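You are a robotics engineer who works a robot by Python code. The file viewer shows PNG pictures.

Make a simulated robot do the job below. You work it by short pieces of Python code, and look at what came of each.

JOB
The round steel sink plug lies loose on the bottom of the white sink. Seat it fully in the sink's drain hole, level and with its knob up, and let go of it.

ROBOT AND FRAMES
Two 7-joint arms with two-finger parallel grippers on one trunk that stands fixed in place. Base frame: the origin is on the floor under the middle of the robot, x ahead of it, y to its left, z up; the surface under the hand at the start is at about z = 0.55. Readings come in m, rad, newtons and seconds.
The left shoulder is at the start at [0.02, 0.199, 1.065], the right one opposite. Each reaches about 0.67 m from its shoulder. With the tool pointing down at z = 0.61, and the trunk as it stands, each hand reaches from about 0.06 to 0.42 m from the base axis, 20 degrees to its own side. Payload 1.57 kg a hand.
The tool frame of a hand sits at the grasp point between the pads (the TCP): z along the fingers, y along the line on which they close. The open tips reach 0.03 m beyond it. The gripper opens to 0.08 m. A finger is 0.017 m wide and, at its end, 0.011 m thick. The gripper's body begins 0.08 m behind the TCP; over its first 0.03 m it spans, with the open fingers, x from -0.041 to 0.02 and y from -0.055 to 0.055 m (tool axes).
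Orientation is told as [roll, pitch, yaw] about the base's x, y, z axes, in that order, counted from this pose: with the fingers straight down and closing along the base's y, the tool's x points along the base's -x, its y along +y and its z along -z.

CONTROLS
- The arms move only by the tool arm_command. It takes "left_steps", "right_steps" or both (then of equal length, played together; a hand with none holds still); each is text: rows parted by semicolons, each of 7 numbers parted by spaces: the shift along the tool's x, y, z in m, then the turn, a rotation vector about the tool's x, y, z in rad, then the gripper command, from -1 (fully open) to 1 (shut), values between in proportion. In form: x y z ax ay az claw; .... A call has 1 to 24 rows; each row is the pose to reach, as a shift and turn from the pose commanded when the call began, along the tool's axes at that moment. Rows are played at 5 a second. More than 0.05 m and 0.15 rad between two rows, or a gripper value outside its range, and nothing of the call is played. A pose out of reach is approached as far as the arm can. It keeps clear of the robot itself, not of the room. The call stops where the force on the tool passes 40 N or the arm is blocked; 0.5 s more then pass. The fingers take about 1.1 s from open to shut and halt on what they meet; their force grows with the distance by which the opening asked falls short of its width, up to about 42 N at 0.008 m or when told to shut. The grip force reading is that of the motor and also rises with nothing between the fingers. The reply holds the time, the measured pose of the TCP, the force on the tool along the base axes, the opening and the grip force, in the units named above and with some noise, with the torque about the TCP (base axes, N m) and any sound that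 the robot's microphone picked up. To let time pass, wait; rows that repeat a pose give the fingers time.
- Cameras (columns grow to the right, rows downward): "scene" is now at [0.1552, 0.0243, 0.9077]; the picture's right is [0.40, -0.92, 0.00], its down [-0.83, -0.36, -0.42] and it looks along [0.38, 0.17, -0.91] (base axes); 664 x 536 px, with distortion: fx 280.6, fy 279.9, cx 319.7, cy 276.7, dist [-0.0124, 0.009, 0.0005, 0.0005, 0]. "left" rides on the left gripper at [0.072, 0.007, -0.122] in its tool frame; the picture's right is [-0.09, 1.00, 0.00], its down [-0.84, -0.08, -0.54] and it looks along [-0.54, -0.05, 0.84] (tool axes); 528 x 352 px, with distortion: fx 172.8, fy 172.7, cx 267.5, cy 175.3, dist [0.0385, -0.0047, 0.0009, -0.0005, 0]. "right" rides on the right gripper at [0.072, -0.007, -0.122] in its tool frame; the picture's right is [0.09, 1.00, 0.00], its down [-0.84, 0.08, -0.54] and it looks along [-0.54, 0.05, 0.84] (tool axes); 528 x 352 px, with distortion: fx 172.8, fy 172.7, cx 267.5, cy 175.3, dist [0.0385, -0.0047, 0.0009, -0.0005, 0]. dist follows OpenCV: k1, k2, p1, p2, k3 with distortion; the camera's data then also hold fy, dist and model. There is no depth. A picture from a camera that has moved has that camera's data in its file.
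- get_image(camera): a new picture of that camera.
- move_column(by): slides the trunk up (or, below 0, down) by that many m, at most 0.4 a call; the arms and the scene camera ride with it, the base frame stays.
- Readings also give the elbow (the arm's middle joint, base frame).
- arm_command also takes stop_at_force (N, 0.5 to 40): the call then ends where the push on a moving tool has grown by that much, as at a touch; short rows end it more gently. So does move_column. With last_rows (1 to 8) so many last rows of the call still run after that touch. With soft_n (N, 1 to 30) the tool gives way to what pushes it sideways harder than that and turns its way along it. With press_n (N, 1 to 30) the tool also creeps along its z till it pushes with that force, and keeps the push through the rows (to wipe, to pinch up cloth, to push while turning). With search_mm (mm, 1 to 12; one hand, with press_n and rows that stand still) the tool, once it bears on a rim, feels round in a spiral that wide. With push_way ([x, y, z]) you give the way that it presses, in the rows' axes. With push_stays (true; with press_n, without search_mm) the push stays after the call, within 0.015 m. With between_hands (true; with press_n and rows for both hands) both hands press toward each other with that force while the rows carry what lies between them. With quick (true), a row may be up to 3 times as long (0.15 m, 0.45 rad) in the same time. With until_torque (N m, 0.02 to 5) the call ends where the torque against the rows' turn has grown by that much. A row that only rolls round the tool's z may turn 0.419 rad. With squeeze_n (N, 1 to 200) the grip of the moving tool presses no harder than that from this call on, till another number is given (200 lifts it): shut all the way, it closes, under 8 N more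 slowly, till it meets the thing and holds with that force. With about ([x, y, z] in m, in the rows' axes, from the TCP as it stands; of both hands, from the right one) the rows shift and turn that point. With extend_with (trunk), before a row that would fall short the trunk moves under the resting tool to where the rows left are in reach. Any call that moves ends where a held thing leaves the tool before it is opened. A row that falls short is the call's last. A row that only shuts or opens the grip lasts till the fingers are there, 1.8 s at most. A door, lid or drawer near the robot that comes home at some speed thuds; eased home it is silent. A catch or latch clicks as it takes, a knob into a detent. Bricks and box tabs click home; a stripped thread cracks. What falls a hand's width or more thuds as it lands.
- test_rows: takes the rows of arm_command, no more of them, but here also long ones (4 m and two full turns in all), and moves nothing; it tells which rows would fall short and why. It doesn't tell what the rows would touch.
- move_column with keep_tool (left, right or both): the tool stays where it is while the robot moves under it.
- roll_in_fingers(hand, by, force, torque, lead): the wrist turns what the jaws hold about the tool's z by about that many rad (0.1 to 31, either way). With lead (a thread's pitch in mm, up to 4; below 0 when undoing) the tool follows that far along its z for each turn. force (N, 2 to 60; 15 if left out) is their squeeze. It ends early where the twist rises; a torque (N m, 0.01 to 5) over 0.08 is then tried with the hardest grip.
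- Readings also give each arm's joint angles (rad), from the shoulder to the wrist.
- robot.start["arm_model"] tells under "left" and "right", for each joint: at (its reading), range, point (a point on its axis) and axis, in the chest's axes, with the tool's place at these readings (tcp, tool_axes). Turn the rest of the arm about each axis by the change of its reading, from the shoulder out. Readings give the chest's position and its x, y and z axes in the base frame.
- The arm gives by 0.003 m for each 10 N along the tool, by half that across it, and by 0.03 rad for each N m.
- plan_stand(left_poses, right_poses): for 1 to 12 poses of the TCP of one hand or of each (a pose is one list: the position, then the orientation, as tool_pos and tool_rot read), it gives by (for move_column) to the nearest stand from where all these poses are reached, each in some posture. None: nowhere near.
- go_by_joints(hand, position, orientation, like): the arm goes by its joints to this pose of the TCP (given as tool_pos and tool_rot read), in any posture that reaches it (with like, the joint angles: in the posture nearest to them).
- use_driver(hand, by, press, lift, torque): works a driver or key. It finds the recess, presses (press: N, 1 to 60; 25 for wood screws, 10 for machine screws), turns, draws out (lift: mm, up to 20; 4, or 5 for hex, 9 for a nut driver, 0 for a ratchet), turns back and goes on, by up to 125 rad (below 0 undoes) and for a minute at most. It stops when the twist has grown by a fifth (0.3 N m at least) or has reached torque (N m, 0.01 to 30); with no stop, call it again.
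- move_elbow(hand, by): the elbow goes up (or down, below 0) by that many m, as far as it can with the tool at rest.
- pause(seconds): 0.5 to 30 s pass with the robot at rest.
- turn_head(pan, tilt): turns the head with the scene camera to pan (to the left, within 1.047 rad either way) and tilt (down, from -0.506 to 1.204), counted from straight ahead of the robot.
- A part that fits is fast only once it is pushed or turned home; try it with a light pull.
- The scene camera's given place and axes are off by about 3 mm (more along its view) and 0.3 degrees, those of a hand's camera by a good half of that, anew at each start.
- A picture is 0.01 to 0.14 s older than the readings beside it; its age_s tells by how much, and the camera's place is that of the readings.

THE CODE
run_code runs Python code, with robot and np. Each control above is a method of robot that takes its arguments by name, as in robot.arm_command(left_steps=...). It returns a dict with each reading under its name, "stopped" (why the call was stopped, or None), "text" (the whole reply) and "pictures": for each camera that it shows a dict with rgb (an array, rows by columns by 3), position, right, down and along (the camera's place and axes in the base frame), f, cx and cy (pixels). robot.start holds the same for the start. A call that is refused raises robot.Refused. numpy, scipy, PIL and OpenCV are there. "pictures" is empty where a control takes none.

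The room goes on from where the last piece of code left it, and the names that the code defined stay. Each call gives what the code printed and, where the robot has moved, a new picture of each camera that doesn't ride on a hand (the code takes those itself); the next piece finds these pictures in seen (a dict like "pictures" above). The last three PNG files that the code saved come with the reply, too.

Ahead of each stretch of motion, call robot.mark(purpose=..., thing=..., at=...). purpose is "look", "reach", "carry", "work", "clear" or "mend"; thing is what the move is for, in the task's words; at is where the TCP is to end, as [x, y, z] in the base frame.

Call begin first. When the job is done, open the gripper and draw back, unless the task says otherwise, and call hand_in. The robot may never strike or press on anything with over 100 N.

Request:
begin()

```text
The code runs in /workdir/runs/start0.
time_s: 0.0
left_tool_pos: [0.344, 0.3191, 0.812]
left_tool_rot: [0.0, 0.0, 0.003]
left_wrist_force: [-0.5, -0.3, -0.2]
left_wrist_torque: [-0.02, -0.01, 0.0]
left_opening: 0.0803
left_finger_force: 0.0
left_joint angles: [0.728, 0.934, -0.541, 1.669, 1.119, -1.878, 0.414]
left_elbow: [0.14, 0.3817, 0.9678]
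right_tool_pos: [0.3948, -0.0672, 0.8623]
right_tool_rot: [0.002, 0.001, 0.002]
right_wrist_force: [0.1, 0.0, -0.5]
right_wrist_torque: [-0.02, 0.01, 0.0]
right_opening: 0.08
right_finger_force: 0.1
right_joint angles: [1.29, 0.213, -1.077, 1.306, 1.171, -1.895, 0.956]
right_elbow: [0.2546, -0.2243, 1.0147]
trunk travel left (down, up): [-0.44, 0.8]
chest position: [-0.0014, 0.0002, 1.0647]
chest axes: [[1.0, 0.0004, 0.0], [-0.0004, 1.0, 0.0], [0.0, 0.0, 1.0]]
head pan, tilt: [0.412, 1.138]
at 0 s; pictures: scene
```

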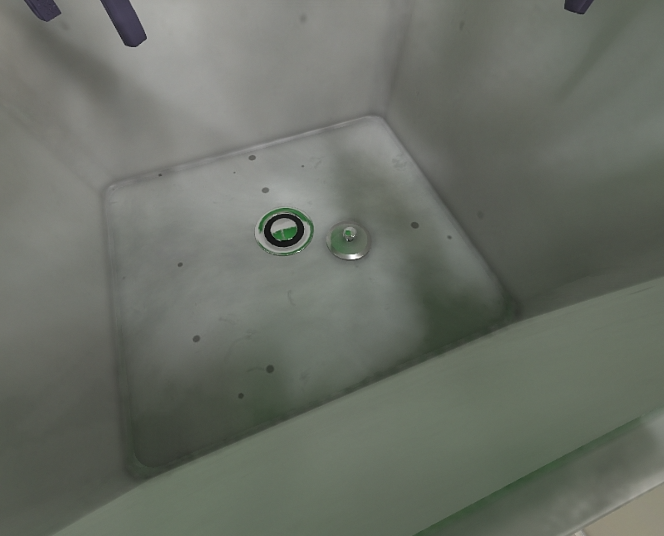

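```python
from PIL import Image
import cv2
print(robot.start.keys())
s=robot.get_image(camera="scene")
print(s['text'])
ps=s['pictures']['scene']
print({k:v for k,v in ps.items() if k!='rgb'})
pl=robot.get_image(camera="left")['pictures']['left']
pr=robot.get_image(camera="right")['pictures']['right']
for p in (pl,pr): print({k:v for k,v in p.items() if k!='rgb'})
def crop(p,x0,y0,x1,y1,s,name):
    im=Image.fromarray(p['rgb']).crop((x0,y0,x1,y1)).resize(((x1-x0)*s,(y1-y0)*s),Image.BICUBIC); im.save(name)
crop(ps,240,185,390,285,8,'s.png')
crop(pl,0,0,528,352,2,'l.png')
crop(pr,0,0,528,352,2,'r.png')
print(robot.start['arm_model'])
```

```text
dict_keys(['stopped', 'text', 'time_s', 'left_tool_pos', 'left_tool_rot', 'left_wrist_force', 'left_wrist_torque', 'left_opening', 'left_finger_force', 'left_joint angles', 'left_elbow', 'right_tool_pos', 'right_tool_rot', 'right_wrist_force', 'right_wrist_torque', 'right_opening', 'right_finger_force', 'right_joint angles', 'right_elbow', 'trunk travel left (down, up)', 'chest position', 'chest axes', 'head pan, tilt', 'pictures', 'arm_model'])
taken
{'position': array([0.1552, 0.0243, 0.9077]), 'right': array([ 0.4011, -0.916 ,  0.    ]), 'down': array([-0.8317, -0.3642, -0.4191]), 'along': array([ 0.3839,  0.1681, -0.908 ]), 'f': 280.6, 'cx': 319.7, 'cy': 276.7, 'fy': 279.9, 'dist': array([-0.0124,  0.009 ,  0.0005,  0.0005,  0.    ]), 'model': 'radial', 'age_s': 0.09}
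{'position': array([0.2712, 0.3254, 0.9335]), 'right': array([ 9.190e-02,  9.957e-01, -2.000e-04]), 'down': array([ 0.8376, -0.0772,  0.5409]), 'along': array([ 0.5385, -0.0499, -0.8411]), 'f': 172.8, 'cx': 267.5, 'cy': 175.3, 'fy': 172.7, 'dist': array([ 0.0385, -0.0047,  0.0009, -0.0005,  0.    ]), 'model': 'radial', 'age_s': 0.086}
{'position': array([ 0.3225, -0.0736,  0.9842]), 'right': array([-0.0933,  0.9956, -0.0031]), 'down': array([0.8362, 0.08  , 0.5426]), 'along': array([ 0.5405,  0.048 , -0.84  ]), 'f': 172.8, 'cx': 267.5, 'cy': 175.3, 'fy': 172.7, 'dist': array([ 0.0385, -0.0047,  0.0009, -0.0005,  0.    ]), 'model': 'radial', 'age_s': 0.078}
{'left': {'at': [0.72745, 0.93358, -0.54123, 1.66819, 1.11806, -1.87832, 0.41452], 'range': [[-1.15192, 2.96706], [-0.40143, 2.56563], [-2.56563, 2.56563], [0.03491, 2.51327], [-2.86234, 2.86234], [-2.00713, 2.00713], [-3.00197, 3.00197]], 'point': [[0.02, 0.1378, 0.0], [0.02, 0.1989, 0.0], [0.0484, 0.2566, -0.0319], [0.1386, 0.3832, -0.0995], [0.2129, 0.3763, -0.089], [0.344, 0.3187, -0.0436], [0.3439, 0.3187, -0.0986]], 'axis': [[0.0, -1.0, 0.0], [0.7469, 0.0, 0.6649], [-0.3957, -0.8037, 0.4444], [0.0733, -0.51, -0.857], [-0.8726, 0.3833, -0.3027], [-0.4022, -0.9156, 0.0001], [0.0001, 0.0001, 1.0]], 'slides': [False, False, False, False, False, False, False], 'tcp': [0.3439, 0.3187, -0.2536], 'tool_axes': [[-1.0, -0.0006, 0.0001], [-0.0006, 1.0, -0.0001], [-0.0001, -0.0001, -1.0]]}, 'right': {'at': [1.2905, 0.21223, -1.07617, 1.30481, 1.17199, -1.89613, 0.95592], 'range': [[-1.15192, 2.96706], [-0.40143, 2.56563], [-2.56563, 2.56563], [0.03491, 2.51327], [-2.86234, 2.86234], [-2.00713, 2.00713], [-3.00197, 3.00197]], 'point': [[0.02, -0.1378, 0.0], [0.02, -0.1989, 0.0], [0.0874, -0.2141, -0.0194], [0.2528, -0.2268, -0.0541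], [0.313, -0.1833, -0.0411], [0.3949, -0.067, 0.0069], [0.3949, -0.067, -0.0481]], 'axis': [[0.0, -1.0, 0.0], [-0.2766, 0.0, -0.961], [0.9394, -0.2107, -0.2704], [0.1473, -0.4641, 0.8734], [0.5456, 0.7747, 0.3196], [0.8174, -0.576, 0.0007], [0.0005, -0.0004, -1.0]], 'slides': [False, False, False, False, False, False, False], 'tcp': [0.395, -0.0671, -0.2031], 'tool_axes': [[-1.0, -0.001, -0.0005], [-0.001, 1.0, -0.0004], [0.0005, -0.0004, -1.0]]}}
at 0 s; pictures: s.png, l.png, r.png
```

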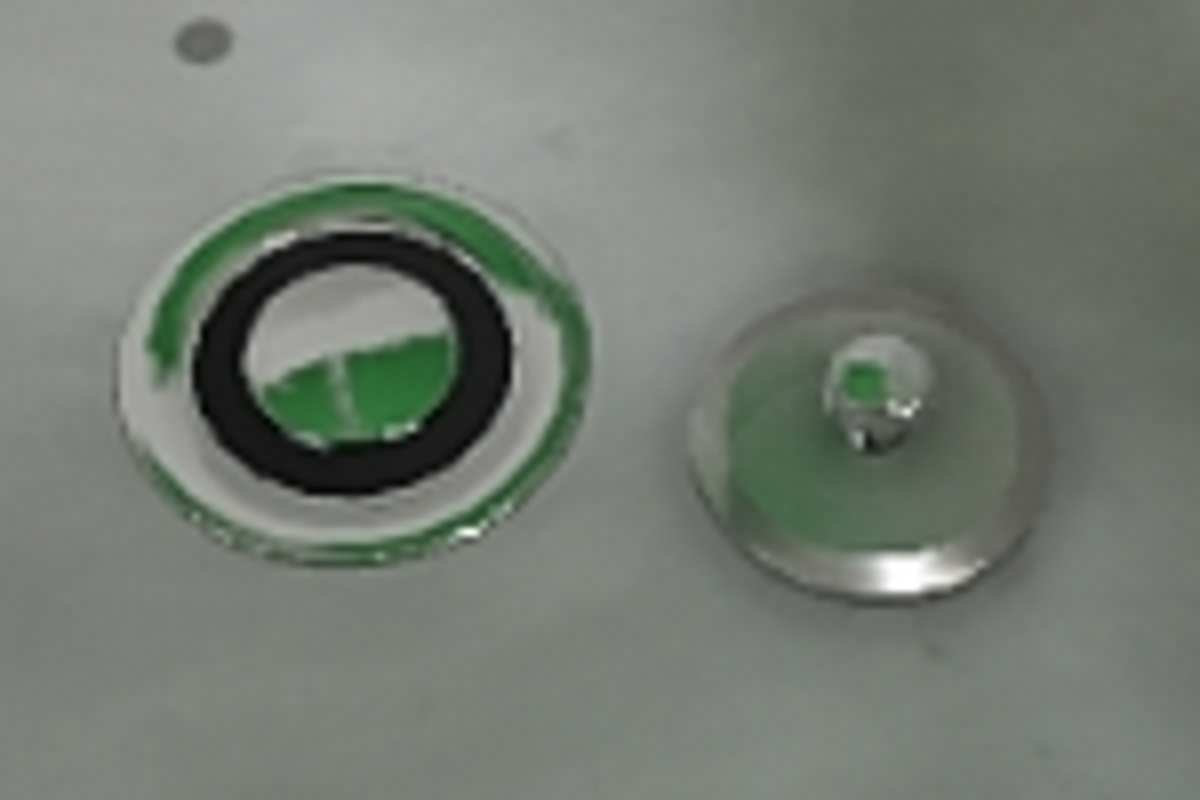

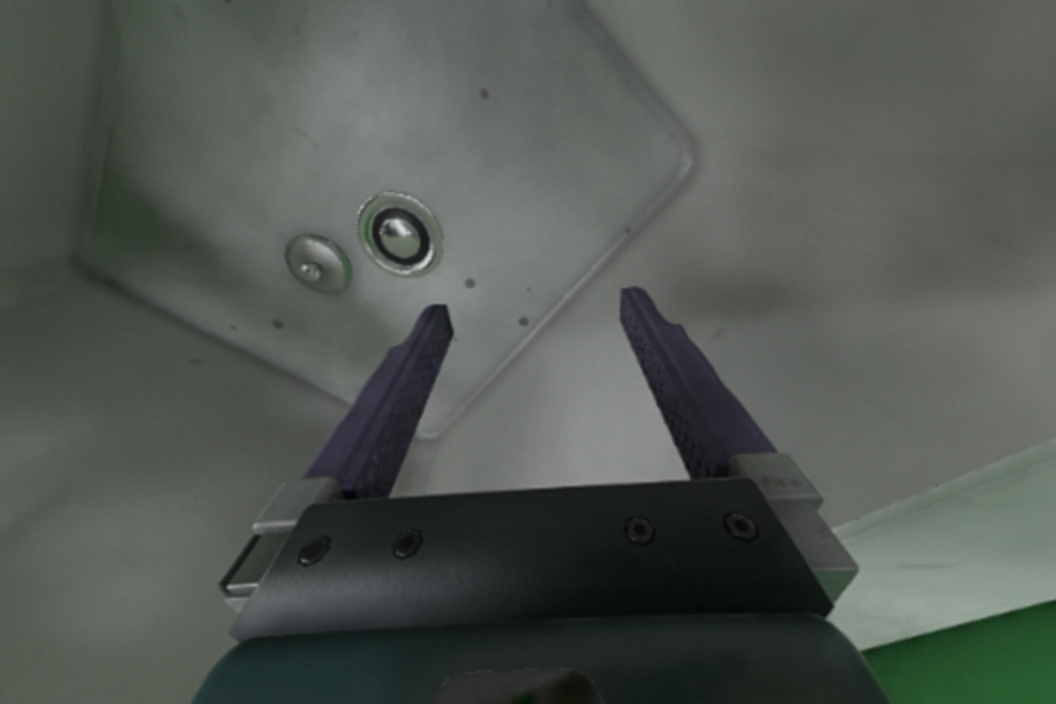

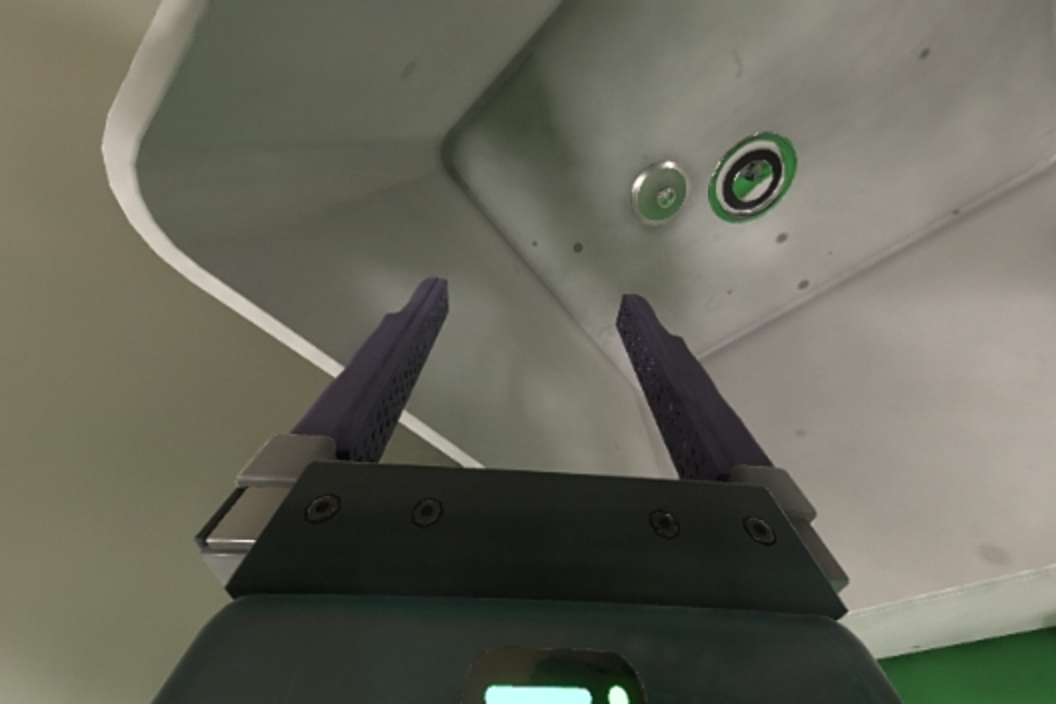

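```python
def ray(p,u,v):
    K=np.array([[p['f'],0,p['cx']],[0,p['fy'],p['cy']],[0,0,1]])
    x,y=cv2.undistortPoints(np.array([[[u,v]]],float),K,np.array(p['dist'],float))[0,0]
    d=x*np.array(p['right'])+y*np.array(p['down'])+np.array(p['along'])
    return np.array(p['position']),d/np.linalg.norm(d)
def proj(p,X):
    X=np.atleast_2d(X)-p['position']
    c=np.stack([X@p['right'],X@p['down'],X@p['along']],1)
    K=np.array([[p['f'],0,p['cx']],[0,p['fy'],p['cy']],[0,0,1]])
    return cv2.projectPoints(c,np.zeros(3),np.zeros(3),K,np.array(p['dist'],float))[0][:,0]
def tri(obs):
    A=np.zeros((3,3));b=np.zeros(3)
    for p,u,v in obs:
        o,d=ray(p,u,v);M=np.eye(3)-np.outer(d,d);A+=M;b+=M@o
    X=np.linalg.solve(A,b)
    return X,[np.round(proj(p,X)[0]-[u,v],1) for p,u,v in obs]
def onz(p,u,v,z):
    o,d=ray(p,u,v);return o+d*(z-o[2])/d[2]
np.set_printoptions(precision=4,suppress=True)
print('drain',tri([(ps,283.8,231),(pl,199.8,116.8),(pr,376,88.5)]))
print('knob',tri([(ps,349.5,232.3),(pl,155,135),(pr,333,98)]))
print('disc',tri([(ps,348,240),(pl,159,131.5),(pr,329.7,96)]))
print('spot',tri([(ps,415,225),(pl,138.5,161.7),(pr,288.6,123.3)]))
print('spot',tri([(ps,265,190),(pl,235,141.3),(pr,390.7,118.7)]))
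print('spot',tri([(ps,252,157.5),(pl,261.5,160.5),(pr,401.5,142)]))
print('spot',tri([(ps,180,264.5),(pl,242,46.5),(pr,462,26.3)]))
crop(pl,130,85,235,155,10,'l.png')
crop(pr,305,55,410,125,10,'r.png')
```

```text
drain (array([0.3529, 0.1708, 0.5503]), [array([-0.3,  1. ]), array([-0.6, -0.6]), array([0. , 1.4])])
knob (array([0.3766, 0.0748, 0.5726]), [array([0.2, 0.8]), array([-0.6, -0.9]), array([0.3, 1.4])])
disc (array([0.3755, 0.0738, 0.5534]), [array([0.8, 1.1]), array([-0.4, -0.8]), array([0.7, 1.4])])
spot (array([ 0.4452, -0.0094,  0.5502]), [array([0.6, 0.3]), array([-0.3, -0.9]), array([0.4, 1. ])])
spot (array([0.4134, 0.2352, 0.5499]), [array([0.1, 0.6]), array([-0.4, -0.9]), array([0.2, 1.3])])
spot (array([0.4686, 0.2911, 0.5505]), [array([-0.1,  0.6]), array([-0.4, -0.9]), array([0.2, 1.3])])
spot (array([0.2422, 0.2819, 0.5492]), [array([-0.1,  1.2]), array([-0.6, -1.1]), array([-0.3,  2.1])])
at 0 s; pictures: l.png, r.png
```

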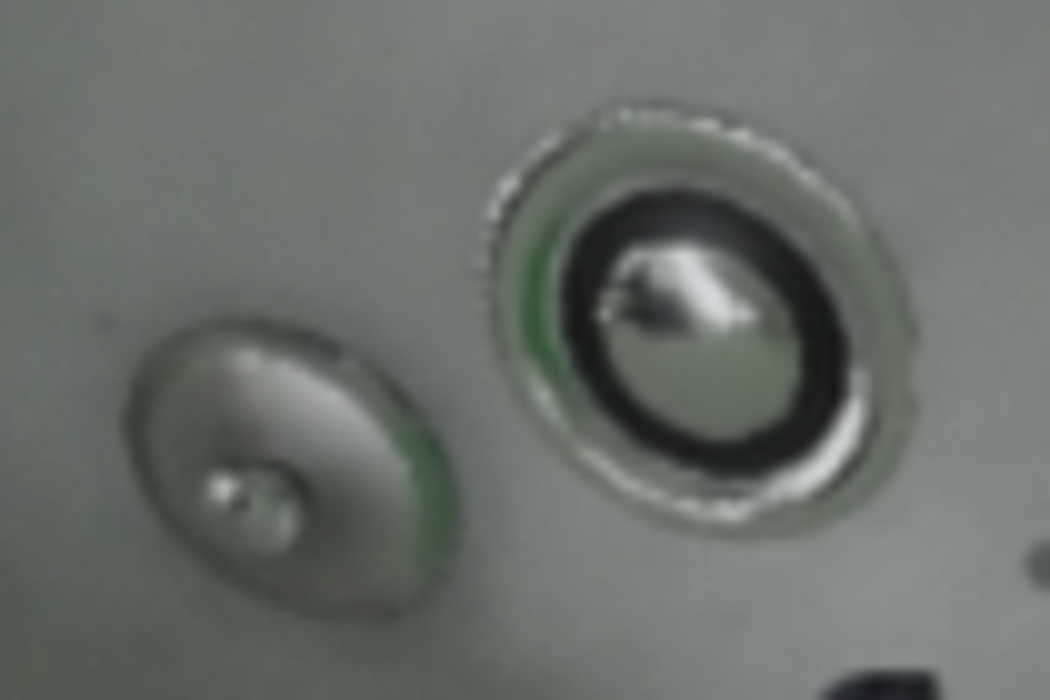

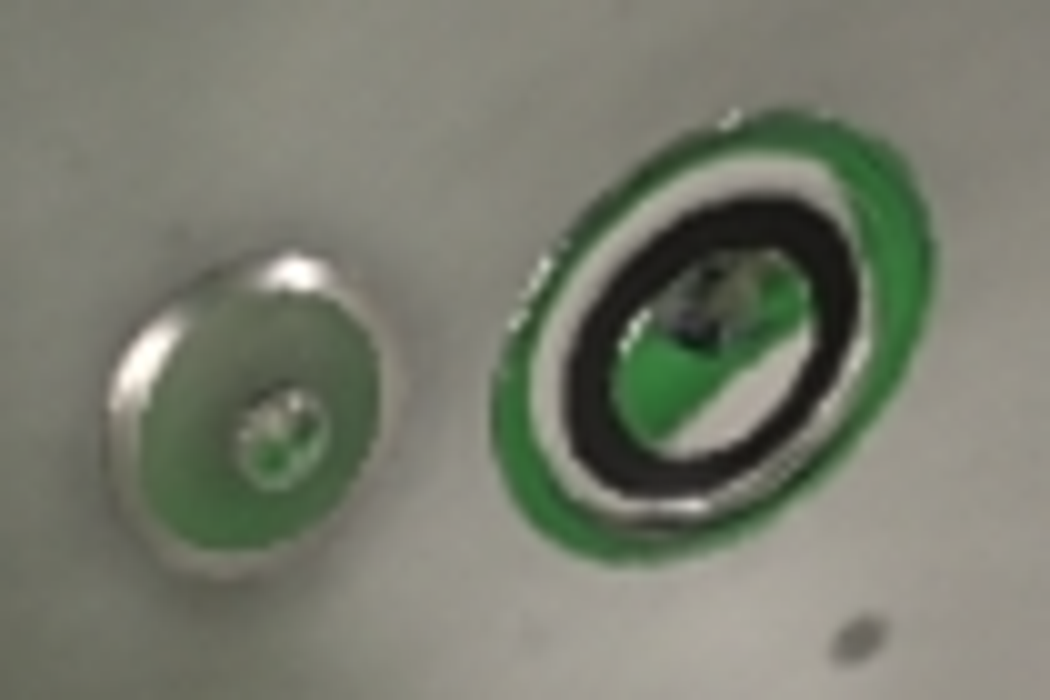

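```python
for uv in [(104,185),(380,113),(523,315),(135,480)]: print('floor corner',onz(ps,*uv,0.55))
# drain / plug sizes
def s8(x,y): return 240+(x+.5)/8-.5,185+(y+.5)/8-.5
for nm,pts,z in [('drain outer',[(115,385),(595,360),(360,172),(340,570)],0.552),('black outer',[(193,370),(514,355),(360,229),(345,496)],0.552),('inner',[(245,362),(458,350),(355,264),(348,445)],0.552),('plug',[(688,440),(1052,450),(870,286),(880,605)],0.558),('knob',[(824,385),(933,380),(880,335),(878,425)],0.573)]:
    P=np.array([onz(ps,*s8(*q),z) for q in pts]);print(nm,P.mean(0),np.linalg.norm(P[0]-P[1]),np.linalg.norm(P[2]-P[3]))
# rim
for z in [0.75,0.78,0.8,0.82,0.85]:
    print(z,'scene near rim inner',onz(ps,55,535,z),onz(ps,660,280,z),'outer',onz(ps,420,533,z),onz(ps,660,410,z))
    print('   right cam rim',[onz(pr,u/2,v/2,z) for u,v in [(205,0),(138,160),(190,255),(480,465),(850,612),(1050,567)]])
    print('   left cam rim',[onz(pl,u/2,v/2,z) for u,v in [(835,525),(1050,443)]])
for h in ('left','right'):
    poses=[[0.376,0.074,0.59,0,0,0],[0.353,0.171,0.58,0,0,0],[0.376,0.074,0.68,0,0,0]]
    print(h,robot.plan_stand(**{h+'_poses':poses})['text'])
```

```text
floor corner [0.3169 0.4873 0.55  ]
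floor corner [0.6734 0.1241 0.55  ]
floor corner [ 0.3632 -0.1785  0.55  ]
floor corner [0.0116 0.1742 0.55  ]
drain outer [0.3545 0.171  0.552 ] 0.09058877461640022 0.09008461470577968
black outer [0.3559 0.1717 0.552 ] 0.0607112791529704 0.06059294072457592
inner [0.357  0.1726 0.552 ] 0.040345391354815206 0.04121447001188608
plug [0.3745 0.0742 0.558 ] 0.06642611299356543 0.06857929307014282
knob [0.3775 0.0756 0.573 ] 0.019397681060963914 0.019082919076873296
0.75 scene near rim inner [0.063 0.109 0.75 ] [ 0.3038 -0.1387  0.75  ] outer [ 0.1265 -0.0359  0.75  ] [ 0.2228 -0.1336  0.75  ]
   right cam rim [array([ 0.2911, -0.2339,  0.75  ]), array([ 0.3644, -0.3   ,  0.75  ]), array([ 0.4193, -0.2962,  0.75  ]), array([ 0.6168, -0.1031,  0.75  ]), array([0.8776, 0.4357, 0.75  ]), array([0.7237, 0.5906, 0.75  ])]
   left cam rim [array([0.597 , 0.5639, 0.75  ]), array([0.4996, 0.6723, 0.75  ])]
0.78 scene near rim inner [0.0805 0.0929 0.78  ] [ 0.2755 -0.1077  0.78  ] outer [ 0.1319 -0.0245  0.78  ] [ 0.2099 -0.1036  0.78  ]
   right cam rim [array([ 0.2951, -0.2134,  0.78  ]), array([ 0.359, -0.271,  0.78 ]), array([ 0.4069, -0.2677,  0.78  ]), array([ 0.5791, -0.0993,  0.78  ]), array([0.8065, 0.3705, 0.78  ]), array([0.6723, 0.5055, 0.78  ])]
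   left cam rim [array([0.5438, 0.5249, 0.78  ]), array([0.4623, 0.6156, 0.78  ])]
0.8 scene near rim inner [0.0922 0.0822 0.8   ] [ 0.2567 -0.087   0.8   ] outer [ 0.1356 -0.0168  0.8   ] [ 0.2014 -0.0835  0.8   ]
   right cam rim [array([ 0.2978, -0.1997,  0.8   ]), array([ 0.3555, -0.2517,  0.8   ]), array([ 0.3986, -0.2486,  0.8   ]), array([ 0.554 , -0.0968,  0.8   ]), array([0.7591, 0.327 , 0.8   ]), array([0.638 , 0.4488, 0.8   ])]
   left cam rim [array([0.5083, 0.4989, 0.8   ]), array([0.4374, 0.5778, 0.8   ])]
0.82 scene near rim inner [0.1039 0.0714 0.82  ] [ 0.2378 -0.0664  0.82  ] outer [ 0.1392 -0.0092  0.82  ] [ 0.1928 -0.0635  0.82  ]
   right cam rim [array([ 0.3005, -0.186 ,  0.82  ]), array([ 0.3519, -0.2324,  0.82  ]), array([ 0.3903, -0.2296,  0.82  ]), array([ 0.5288, -0.0943,  0.82  ]), array([0.7117, 0.2835, 0.82  ]), array([0.6038, 0.3921, 0.82  ])]
   left cam rim [array([0.4727, 0.4729, 0.82  ]), array([0.4125, 0.54  , 0.82  ])]
0.85 scene near rim inner [0.1215 0.0553 0.85  ] [ 0.2096 -0.0354  0.85  ] outer [0.1447 0.0023 0.85  ] [ 0.1799 -0.0335  0.85  ]
   right cam rim [array([ 0.3045, -0.1655,  0.85  ]), array([ 0.3465, -0.2033,  0.85  ]), array([ 0.3779, -0.2011,  0.85  ]), array([ 0.4911, -0.0905,  0.85  ]), array([0.6406, 0.2183, 0.85  ]), array([0.5524, 0.307 , 0.85  ])]
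   left cam rim [array([0.4195, 0.4339, 0.85  ]), array([0.3751, 0.4832, 0.85  ])]
left by: -0.2
right by: None
at 0 s; pictures: scene
```

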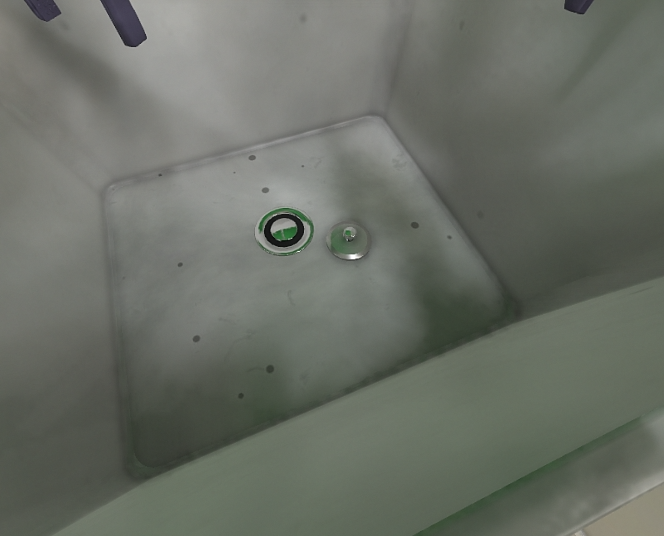

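```python
from scipy.spatial.transform import Rotation as Rot, Slerp
R0=np.diag([-1.,1,-1])
def Rm(rpy): return Rot.from_euler('xyz',rpy).as_matrix()@R0
def rows(p0,R_0,poses):
    out=[]
    for p,R,g in poses:
        d=R_0.T@(np.array(p)-p0); rv=Rot.from_matrix(R_0.T@R).as_rotvec()
        out.append(' '.join('%.5f'%x for x in [*d,*rv,g]))
    return '; '.join(out)
p0=np.array(robot.start['left_tool_pos']);Rc=Rm(robot.start['left_tool_rot'])
for tgt in ([0.376,0.074,0.593],[0.353,0.171,0.585],[0.376,0.074,0.65]):
  for rpy in ([0,0,0],[0,0,-0.35],[0,0,-0.8],[0,-0.1,-0.35],[0,-0.2,-0.35]):
    r=robot.test_rows(left_steps=rows(p0,Rc,[(tgt,Rm(rpy),0)]))
    print(tgt,rpy,r['text'])
    print('    ',robot.plan_stand(left_poses=[tgt+rpy])['text'])
```

```text
[0.376, 0.074, 0.593] [0, 0, 0] every row is in reach
     by: -0.2
[0.376, 0.074, 0.593] [0, 0, -0.35] every row is in reach
     by: -0.2
[0.376, 0.074, 0.593] [0, 0, -0.8] every row is in reach
     by: -0.2
[0.376, 0.074, 0.593] [0, -0.1, -0.35] every row is in reach
     by: -0.2
[0.376, 0.074, 0.593] [0, -0.2, -0.35] every row is in reach
     by: -0.2
[0.353, 0.171, 0.585] [0, 0, 0] every row is in reach
     by: -0.2
[0.353, 0.171, 0.585] [0, 0, -0.35] every row is in reach
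     by: -0.2
[0.353, 0.171, 0.585] [0, 0, -0.8] every row is in reach
     by: -0.2
[0.353, 0.171, 0.585] [0, -0.1, -0.35] every row is in reach
     by: -0.1
[0.353, 0.171, 0.585] [0, -0.2, -0.35] every row is in reach
     by: -0.1
[0.376, 0.074, 0.65] [0, 0, 0] every row is in reach
     by: -0.2
[0.376, 0.074, 0.65] [0, 0, -0.35] every row is in reach
     by: -0.2
[0.376, 0.074, 0.65] [0, 0, -0.8] every row is in reach
     by: -0.2
[0.376, 0.074, 0.65] [0, -0.1, -0.35] every row is in reach
     by: -0.1
[0.376, 0.074, 0.65] [0, -0.2, -0.35] every row is in reach
     by: -0.1
at 0 s; pictures: scene
```

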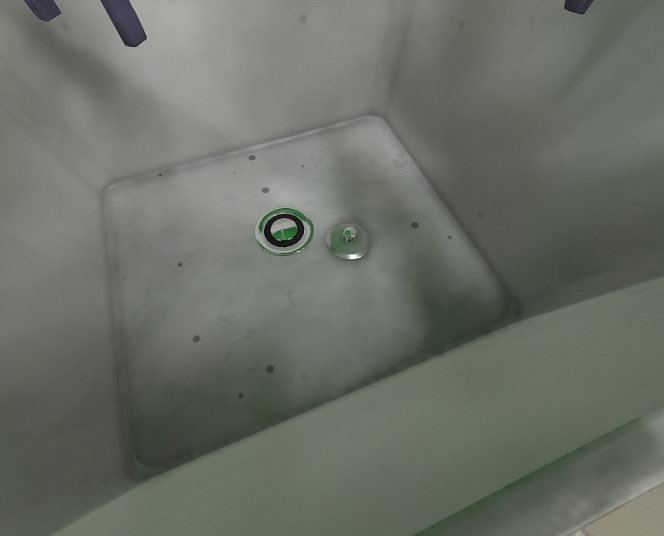

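```python
from scipy.optimize import least_squares
M=robot.start['arm_model']['left'];ch=np.array(robot.start['chest position'])
def fk(q):
    R=np.eye(3);t=np.zeros(3);pts=[]
    for i in range(7):
        a=np.array(M['axis'][i]);a/=np.linalg.norm(a);p=np.array(M['point'][i])
        pts.append(R@p+t+ch)
        Ri=Rot.from_rotvec(a*(q[i]-M['at'][i])).as_matrix()
        t=t+R@(p-Ri@p);R=R@Ri
    return R@np.array(M['tcp'])+t+ch,R@np.array(M['tool_axes']).T,np.array(pts)
lo,hi=np.array(M['range']).T
def ik(p,R,q0):
    def f(q):
        a,b,_=fk(q);return np.r_[a-p,0.2*Rot.from_matrix(b.T@R).as_rotvec(),0.001*(q-q0)]
    r=least_squares(f,q0,bounds=(lo,hi));return r.x,np.linalg.norm(r.fun[:6])
q0=np.array(M['at'])
for tgt in ([0.376,0.074,0.65],[0.376,0.074,0.593],[0.353,0.171,0.585]):
    for yaw in (0,-0.35):
        q,e=ik(np.array(tgt),Rm([0,0,yaw]),q0);print(tgt,yaw,q,round(e,4),fk(q)[2][[3,5]].ravel())
for z in (0.58,0.57,0.56,0.55,0.53,0.5):
    print(z,robot.test_rows(left_steps=rows(p0,Rc,[([0.376,0.074,z],Rm([0,0,0]),0)]))['text'])
```

```text
[0.376, 0.074, 0.65] 0 [ 0.7702  0.0859 -0.9473  0.9827  0.6486 -1.4705  0.6797] 0.0 [0.1968 0.1985 0.9029 0.3761 0.074  0.86  ]
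[0.376, 0.074, 0.65] -0.35 [ 0.7905  0.0998 -0.9973  0.9828  0.6934 -1.4541  0.3506] 0.0 [0.1993 0.2011 0.9058 0.376  0.074  0.86  ]
[0.376, 0.074, 0.593] 0 [ 0.8107 -0.0994 -0.9599  0.4503  0.6538 -1.146   0.5093] 0.0001 [0.2   0.154 0.913 0.376 0.074 0.803]
[0.376, 0.074, 0.593] -0.35 [ 0.8164 -0.0953 -0.9916  0.4508  0.6831 -1.1414  0.1661] 0.0001 [0.2005 0.1546 0.9134 0.376  0.074  0.803 ]
[0.353, 0.171, 0.585] 0 [ 0.6004  0.307  -0.8853  0.9819  0.6736 -1.2662  0.4863] 0.0 [0.1646 0.2521 0.8808 0.3531 0.171  0.795 ]
[0.353, 0.171, 0.585] -0.35 [ 0.621   0.3222 -0.9404  0.982   0.7146 -1.2491  0.1579] 0.0 [0.1671 0.2548 0.8837 0.3531 0.171  0.795 ]
0.58 left hand would fall short: row 1 (row 1: the arm is stretched; short by 0.005 m and 0.0 rad; the last pose is in reach with the trunk moved by -0.1 m; with extend_with the robot looks for a place from which the rows are in reach)
0.57 left hand would fall short: row 1 (row 1: the arm is stretched; short by 0.014 m and 0.0 rad; the last pose is in reach with the trunk moved by -0.1 m; with extend_with the robot looks for a place from which the rows are in reach)
0.56 left hand would fall short: row 1 (row 1: the arm is stretched; short by 0.023 m and 0.0 rad; the last pose is in reach with the trunk moved by -0.1 m; with extend_with the robot looks for a place from which the rows are in reach)
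0.55 left hand would fall short: row 1 (row 1: the arm is stretched; short by 0.032 m and 0.0 rad; the last pose is in reach with the trunk moved by -0.1 m; with extend_with the robot looks for a place from which the rows are in reach)
0.53 left hand would fall short: row 1 (row 1: the arm is stretched; short by 0.05 m and 0.0 rad; the last pose is in reach with the trunk moved by -0.15 m; with extend_with the robot looks for a place from which the rows are in reach)
0.5 left hand would fall short: row 1 (row 1: the arm is stretched; short by 0.076 m and 0.0 rad; the last pose is in reach with the trunk moved by -0.15 m; with extend_with the robot looks for a place from which the rows are in reach)
at 0 s; pictures: scene
```

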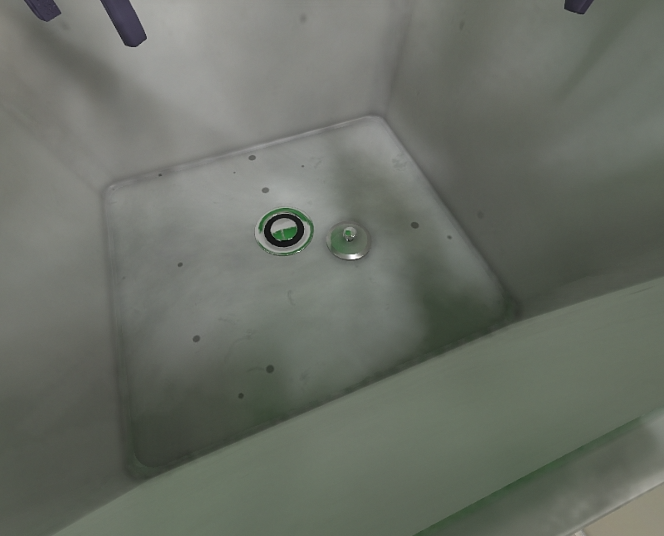

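```python
cur={'p':p0.copy(),'R':Rc.copy(),'g':-1.0}
def ease(t): return t*t*(3-2*t)
def play(poses,**kw):
    r=robot.arm_command(left_steps=rows(cur['p'],cur['R'],poses),**kw)
    cur['p'],cur['R'],cur['g']=np.array(poses[-1][0],float),poses[-1][1],poses[-1][2]
    print(r['text']);return r
def line(p,n,g=None,R=None,via=None):
    p=np.array(p,float);g=cur['g'] if g is None else g;R=cur['R'] if R is None else R
    sl=Slerp([0,1],Rot.from_matrix([cur['R'],R]));out=[]
    for i in range(1,n+1):
        s=ease(i/n)
        x=cur['p']+(p-cur['p'])*s if via is None else (1-s)**2*cur['p']+2*s*(1-s)*np.array(via)+s*s*p
        out.append((x,sl(s).as_matrix(),cur['g']+(g-cur['g'])*s))
    return out
robot.mark(purpose="reach",thing="the sink plug's knob",at=[0.376,0.074,0.594])
P=line([0.376,0.074,0.635],13,g=-0.1,R=Rm([0,0,0]),via=[0.37,0.12,0.73])
print(robot.test_rows(left_steps=rows(cur['p'],cur['R'],P))['text'])
r=play(P)
l1=robot.get_image(camera="left")['pictures']['left']
r1=robot.get_image(camera="right")['pictures']['right']
crop(l1,0,0,528,352,2,'l.png');crop(l1,215,60,415,180,6,'l2.png')
```

```text
every row is in reach
time_s: 3.2
left_tool_pos: [0.3749, 0.0734, 0.6344]
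left_tool_rot: [0.004, -0.004, -0.004]
left_wrist_force: [0.0, 0.2, 0.0]
left_wrist_torque: [0.01, -0.01, 0.01]
left_opening: 0.0431
left_finger_force: 0.0
left_joint angles: [0.782, 0.079, -1.025, 0.913, 0.691, -1.391, 0.688]
left_elbow: [0.2008, 0.1973, 0.9045]
right_tool_pos: [0.3948, -0.0672, 0.8623]
right_tool_rot: [0.002, 0.001, 0.002]
right_wrist_force: [-0.3, -1.0, 0.3]
right_wrist_torque: [0.0, 0.0, -0.01]
right_opening: 0.08
right_finger_force: 0.0
right_joint angles: [1.292, 0.211, -1.075, 1.304, 1.173, -1.897, 0.956]
right_elbow: [0.2546, -0.2243, 1.0147]
left joints allow a turn about the tool's z of: [3.84, -2.618]
trunk travel left (down, up): [-0.44, 0.8]
chest position: [-0.0014, 0.0002, 1.0645]
chest axes: [[1.0, 0.0, 0.0], [0.0, 1.0, 0.0], [0.0, 0.0, 1.0]]
head pan, tilt: [0.412, 1.138]
at 3 s; pictures: scene, l.png, l2.png
```

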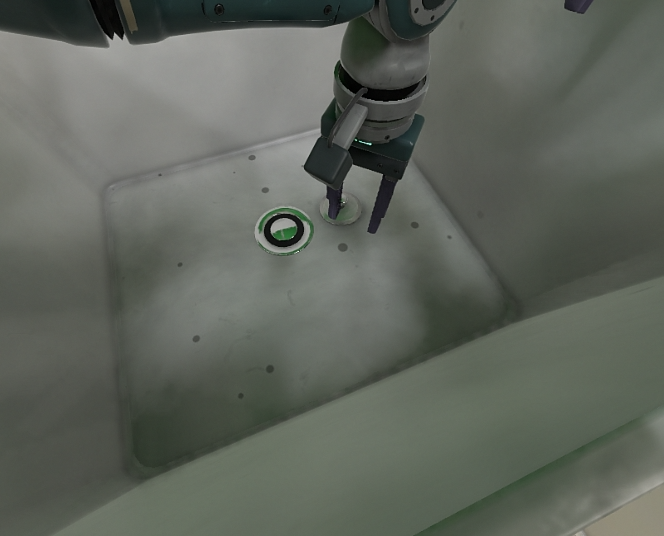

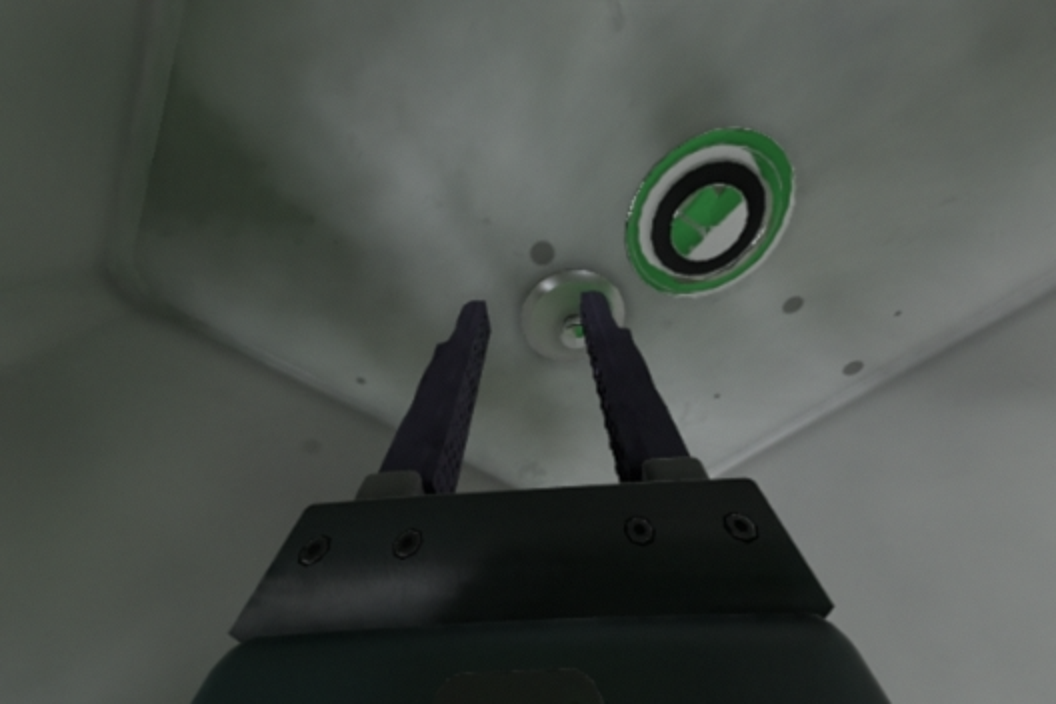

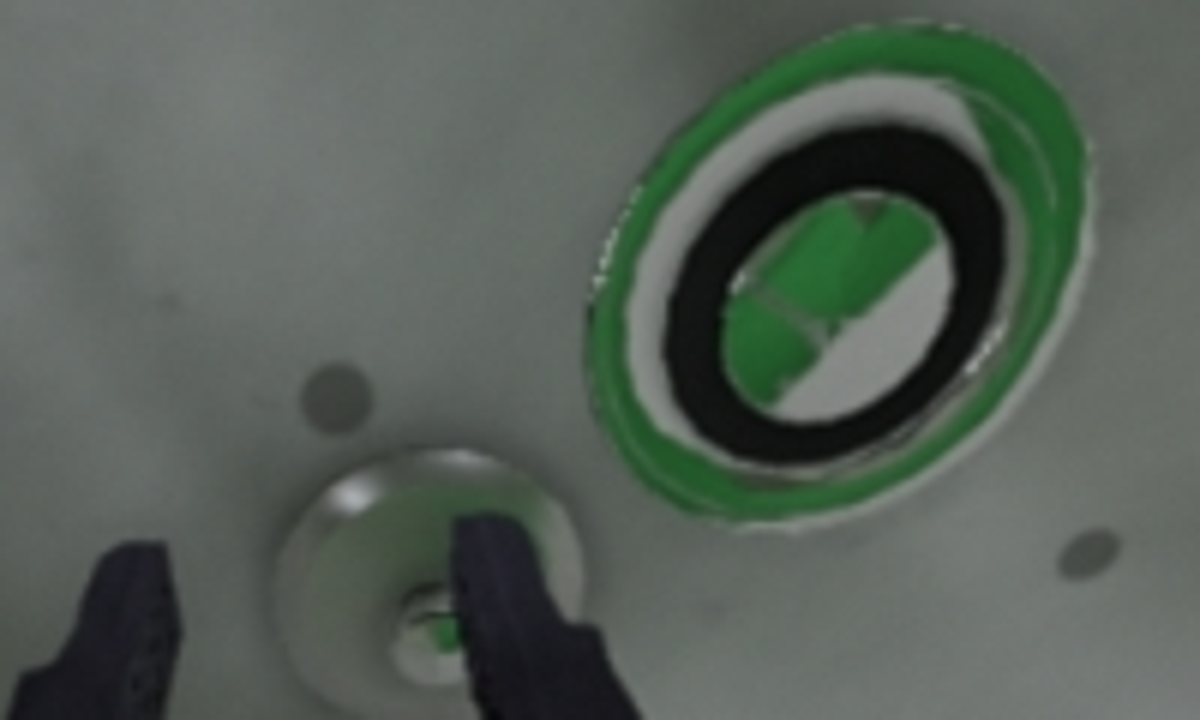

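```python
s2=robot.get_image(camera="scene")['pictures']['scene']
l2=robot.get_image(camera="left")['pictures']['left']
r2=robot.get_image(camera="right")['pictures']['right']
print(l2['position'],l2['along'])
crop(s2,245,170,395,270,8,'s.png');crop(l2,245,120,330,195,12,'l.png');crop(r2,0,0,528,352,2,'r.png')
print(onz(s2,340,208,0.556),onz(l2,286.5,157,0.556))
print(tri([(s2,340,208),(l2,286.5,157)]))
```

```text
[0.3036 0.0792 0.7567] [ 0.5425 -0.0466 -0.8387]
[0.4248 0.1076 0.556 ] [0.4076 0.0952 0.556 ]
(array([0.3698, 0.09  , 0.6282]), [array([ 0.5, -0.1]), array([ 0.6, -0.5])])
at 3 s; pictures: s.png, l.png, r.png
```

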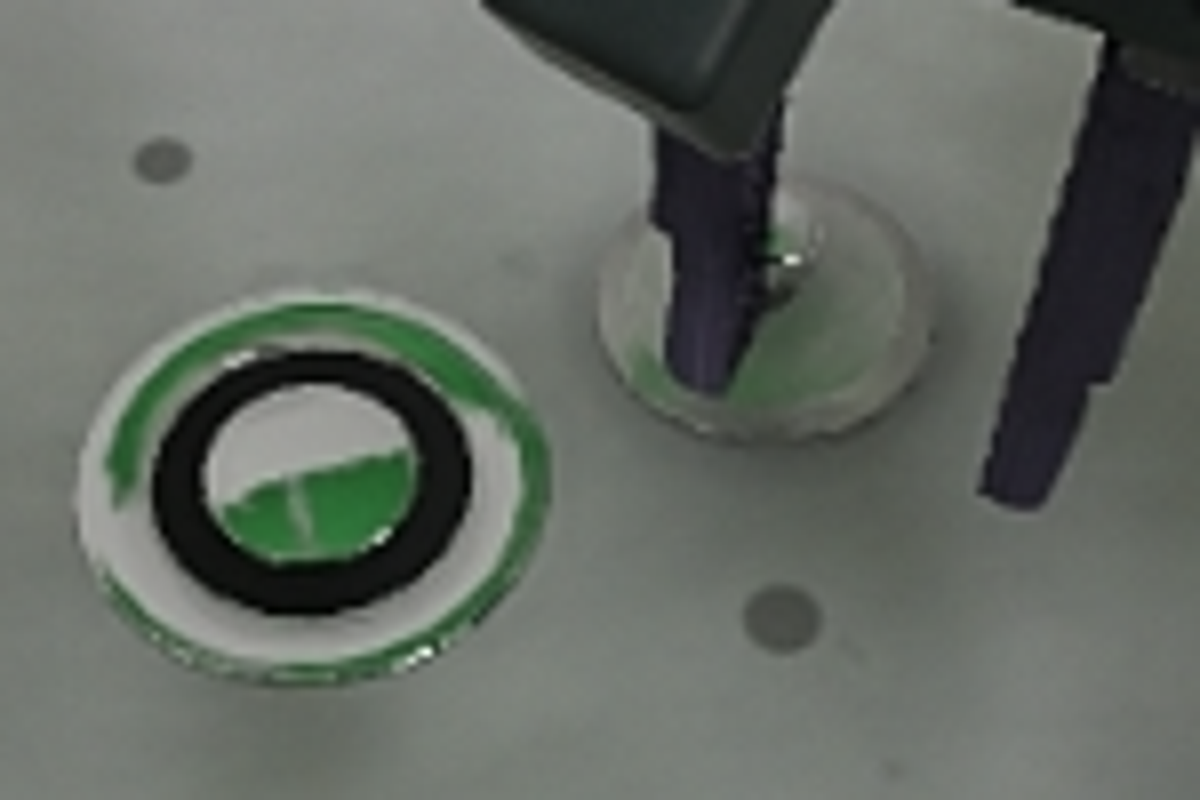

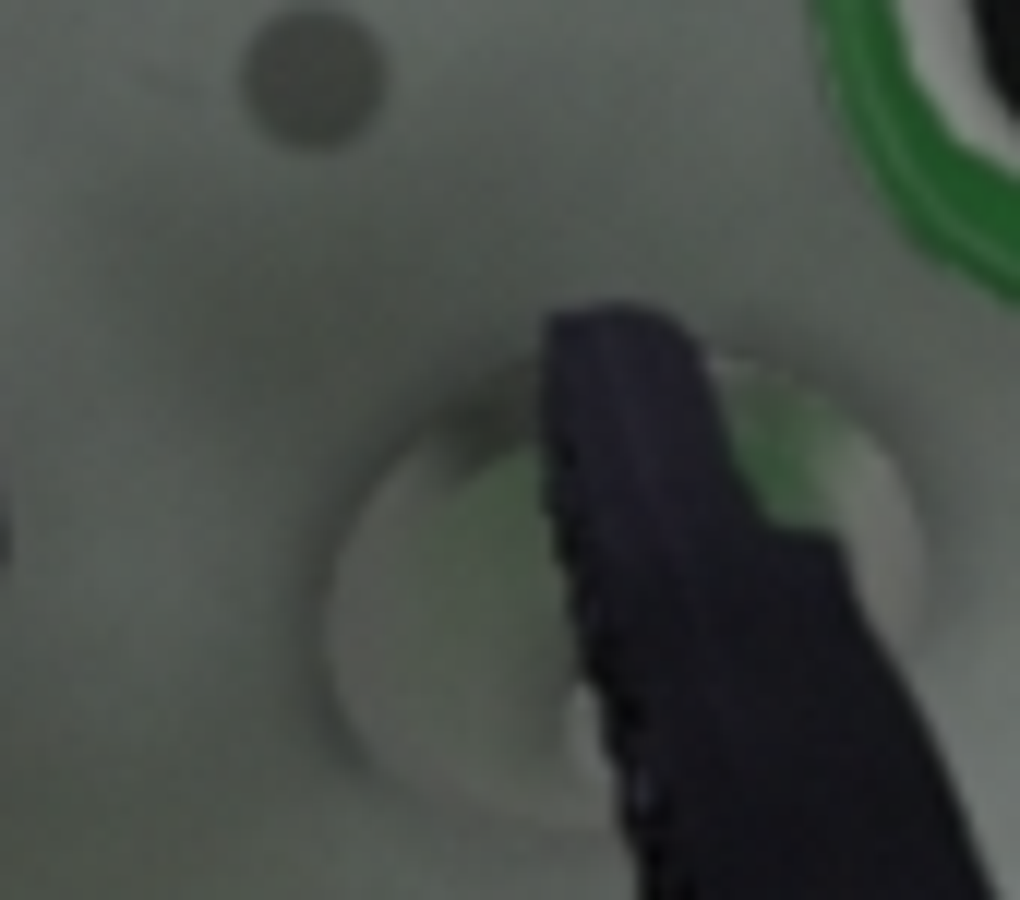

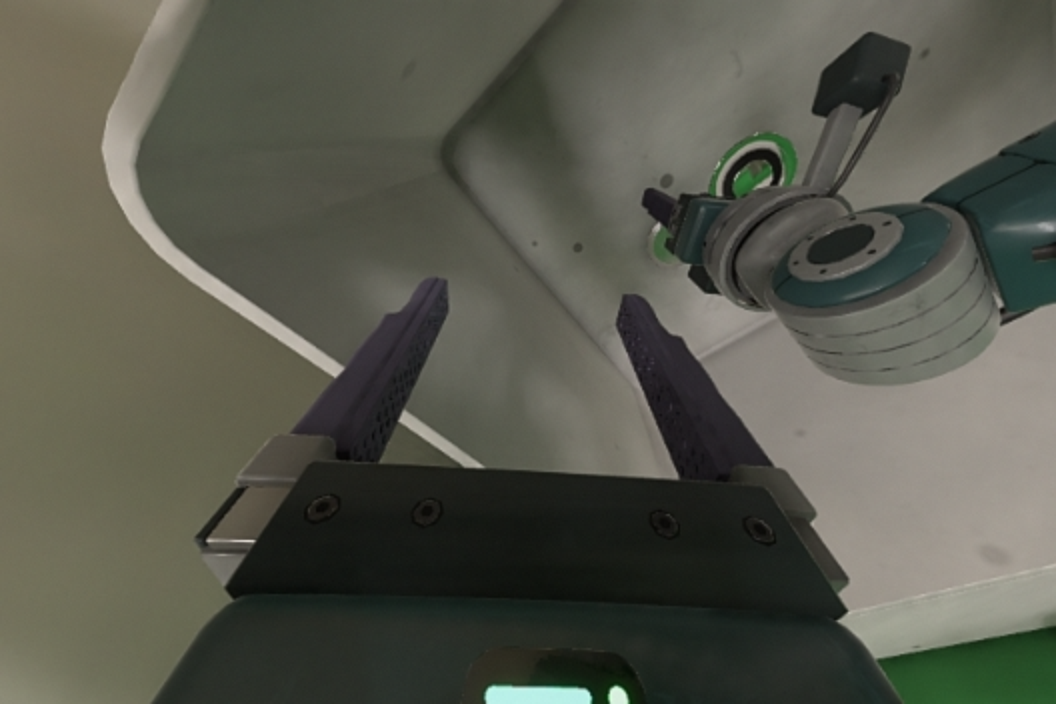

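```python
def avg(cam,n=4):
    L=[robot.get_image(camera=cam)['pictures'][cam] for _ in range(n)]
    p=dict(L[0]);p['rgb']=np.mean([x['rgb'] for x in L],0).round().astype(np.uint8)
    for k in ('position','right','down','along'): p[k]=np.mean([x[k] for x in L],0)
    return p
s3=avg('scene');l3=avg('left')
print('change',np.abs(s3['rgb'][185:230,315:365].astype(int)-s2['rgb'][185:230,315:365]).mean(),np.abs(l3['rgb'][145:195,268:328].astype(int)-l2['rgb'][145:195,268:328]).mean())
def circ(p,uvs,z):
    P=np.array([onz(p,u,v,z) for u,v in uvs])[:,:2]
    r=least_squares(lambda c:np.linalg.norm(P-c[:2],axis=1)-c[2],[*P.mean(0),0.03]);return r.x,np.abs(r.fun).max().round(4)
def un(pts,x0,y0,s): return [(x0+(x+.5)/s-.5,y0+(y+.5)/s-.5) for x,y in pts]
plL=un([(325,620),(365,490),(450,402),(720,357),(840,405),(905,490),(924,570),(370,760),(470,817),(570,828)],245,120,12)
plS=un([(597,305),(625,230),(800,180),(880,215),(932,305),(900,385),(830,428),(760,438),(690,426),(625,380)],245,170,8)
for z in (0.55,0.553,0.556,0.56): print(z,circ(l2,plL,z),circ(s2,plS,z))
drL=un([(587,340),(620,220),(700,115),(800,45),(910,20),(1030,65),(1092,170),(1080,310),(1000,425),(900,500),(780,533),(670,505),(605,430)],215,60,6)
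bkL=un([(665,340),(700,235),(790,150),(890,123),(970,160),(1005,250),(975,345),(900,425),(800,467),(720,445),(678,395)],215,60,6)
inL=un([(722,340),(750,255),(810,203),(870,190),(930,215),(953,275),(930,350),(870,405),(805,424),(750,400)],215,60,6)
for nm,q in (('outer',drL),('black',bkL),('inner',inL)):
    for z in (0.545,0.55,0.553): print(nm,z,circ(l3,q,z))
crop(s3,245,170,395,270,8,'s.png')
q=dict(l3);q['rgb']=np.clip(l3['rgb']*1.8,0,255).astype(np.uint8);crop(q,255,55,415,200,7,'l.png')
```

```text
change 0.6411851851851852 0.8152222222222222
0.55 (array([0.4329, 0.1083, 0.0341]), np.float64(0.0019)) (array([0.4304, 0.1096, 0.0329]), np.float64(0.0006))
0.553 (array([0.431 , 0.1079, 0.0336]), np.float64(0.0019)) (array([0.4281, 0.1088, 0.0326]), np.float64(0.0006))
0.556 (array([0.4292, 0.1075, 0.0331]), np.float64(0.0018)) (array([0.4258, 0.1081, 0.0323]), np.float64(0.0006))
0.56 (array([0.4267, 0.1069, 0.0324]), np.float64(0.0018)) (array([0.4227, 0.1072, 0.032 ]), np.float64(0.0006))
outer 0.545 (array([0.3616, 0.1755, 0.0466]), np.float64(0.0008))
outer 0.55 (array([0.3603, 0.1732, 0.0455]), np.float64(0.0008))
outer 0.553 (array([0.3594, 0.1718, 0.0449]), np.float64(0.0008))
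black 0.545 (array([0.3612, 0.1752, 0.0312]), np.float64(0.0008))
black 0.55 (array([0.3599, 0.1729, 0.0305]), np.float64(0.0008))
black 0.553 (array([0.3591, 0.1715, 0.03  ]), np.float64(0.0007))
inner 0.545 (array([0.362 , 0.1763, 0.0216]), np.float64(0.0006))
inner 0.55 (array([0.3606, 0.174 , 0.0211]), np.float64(0.0006))
inner 0.553 (array([0.3598, 0.1726, 0.0208]), np.float64(0.0006))
at 3 s; pictures: s.png, l.png
```

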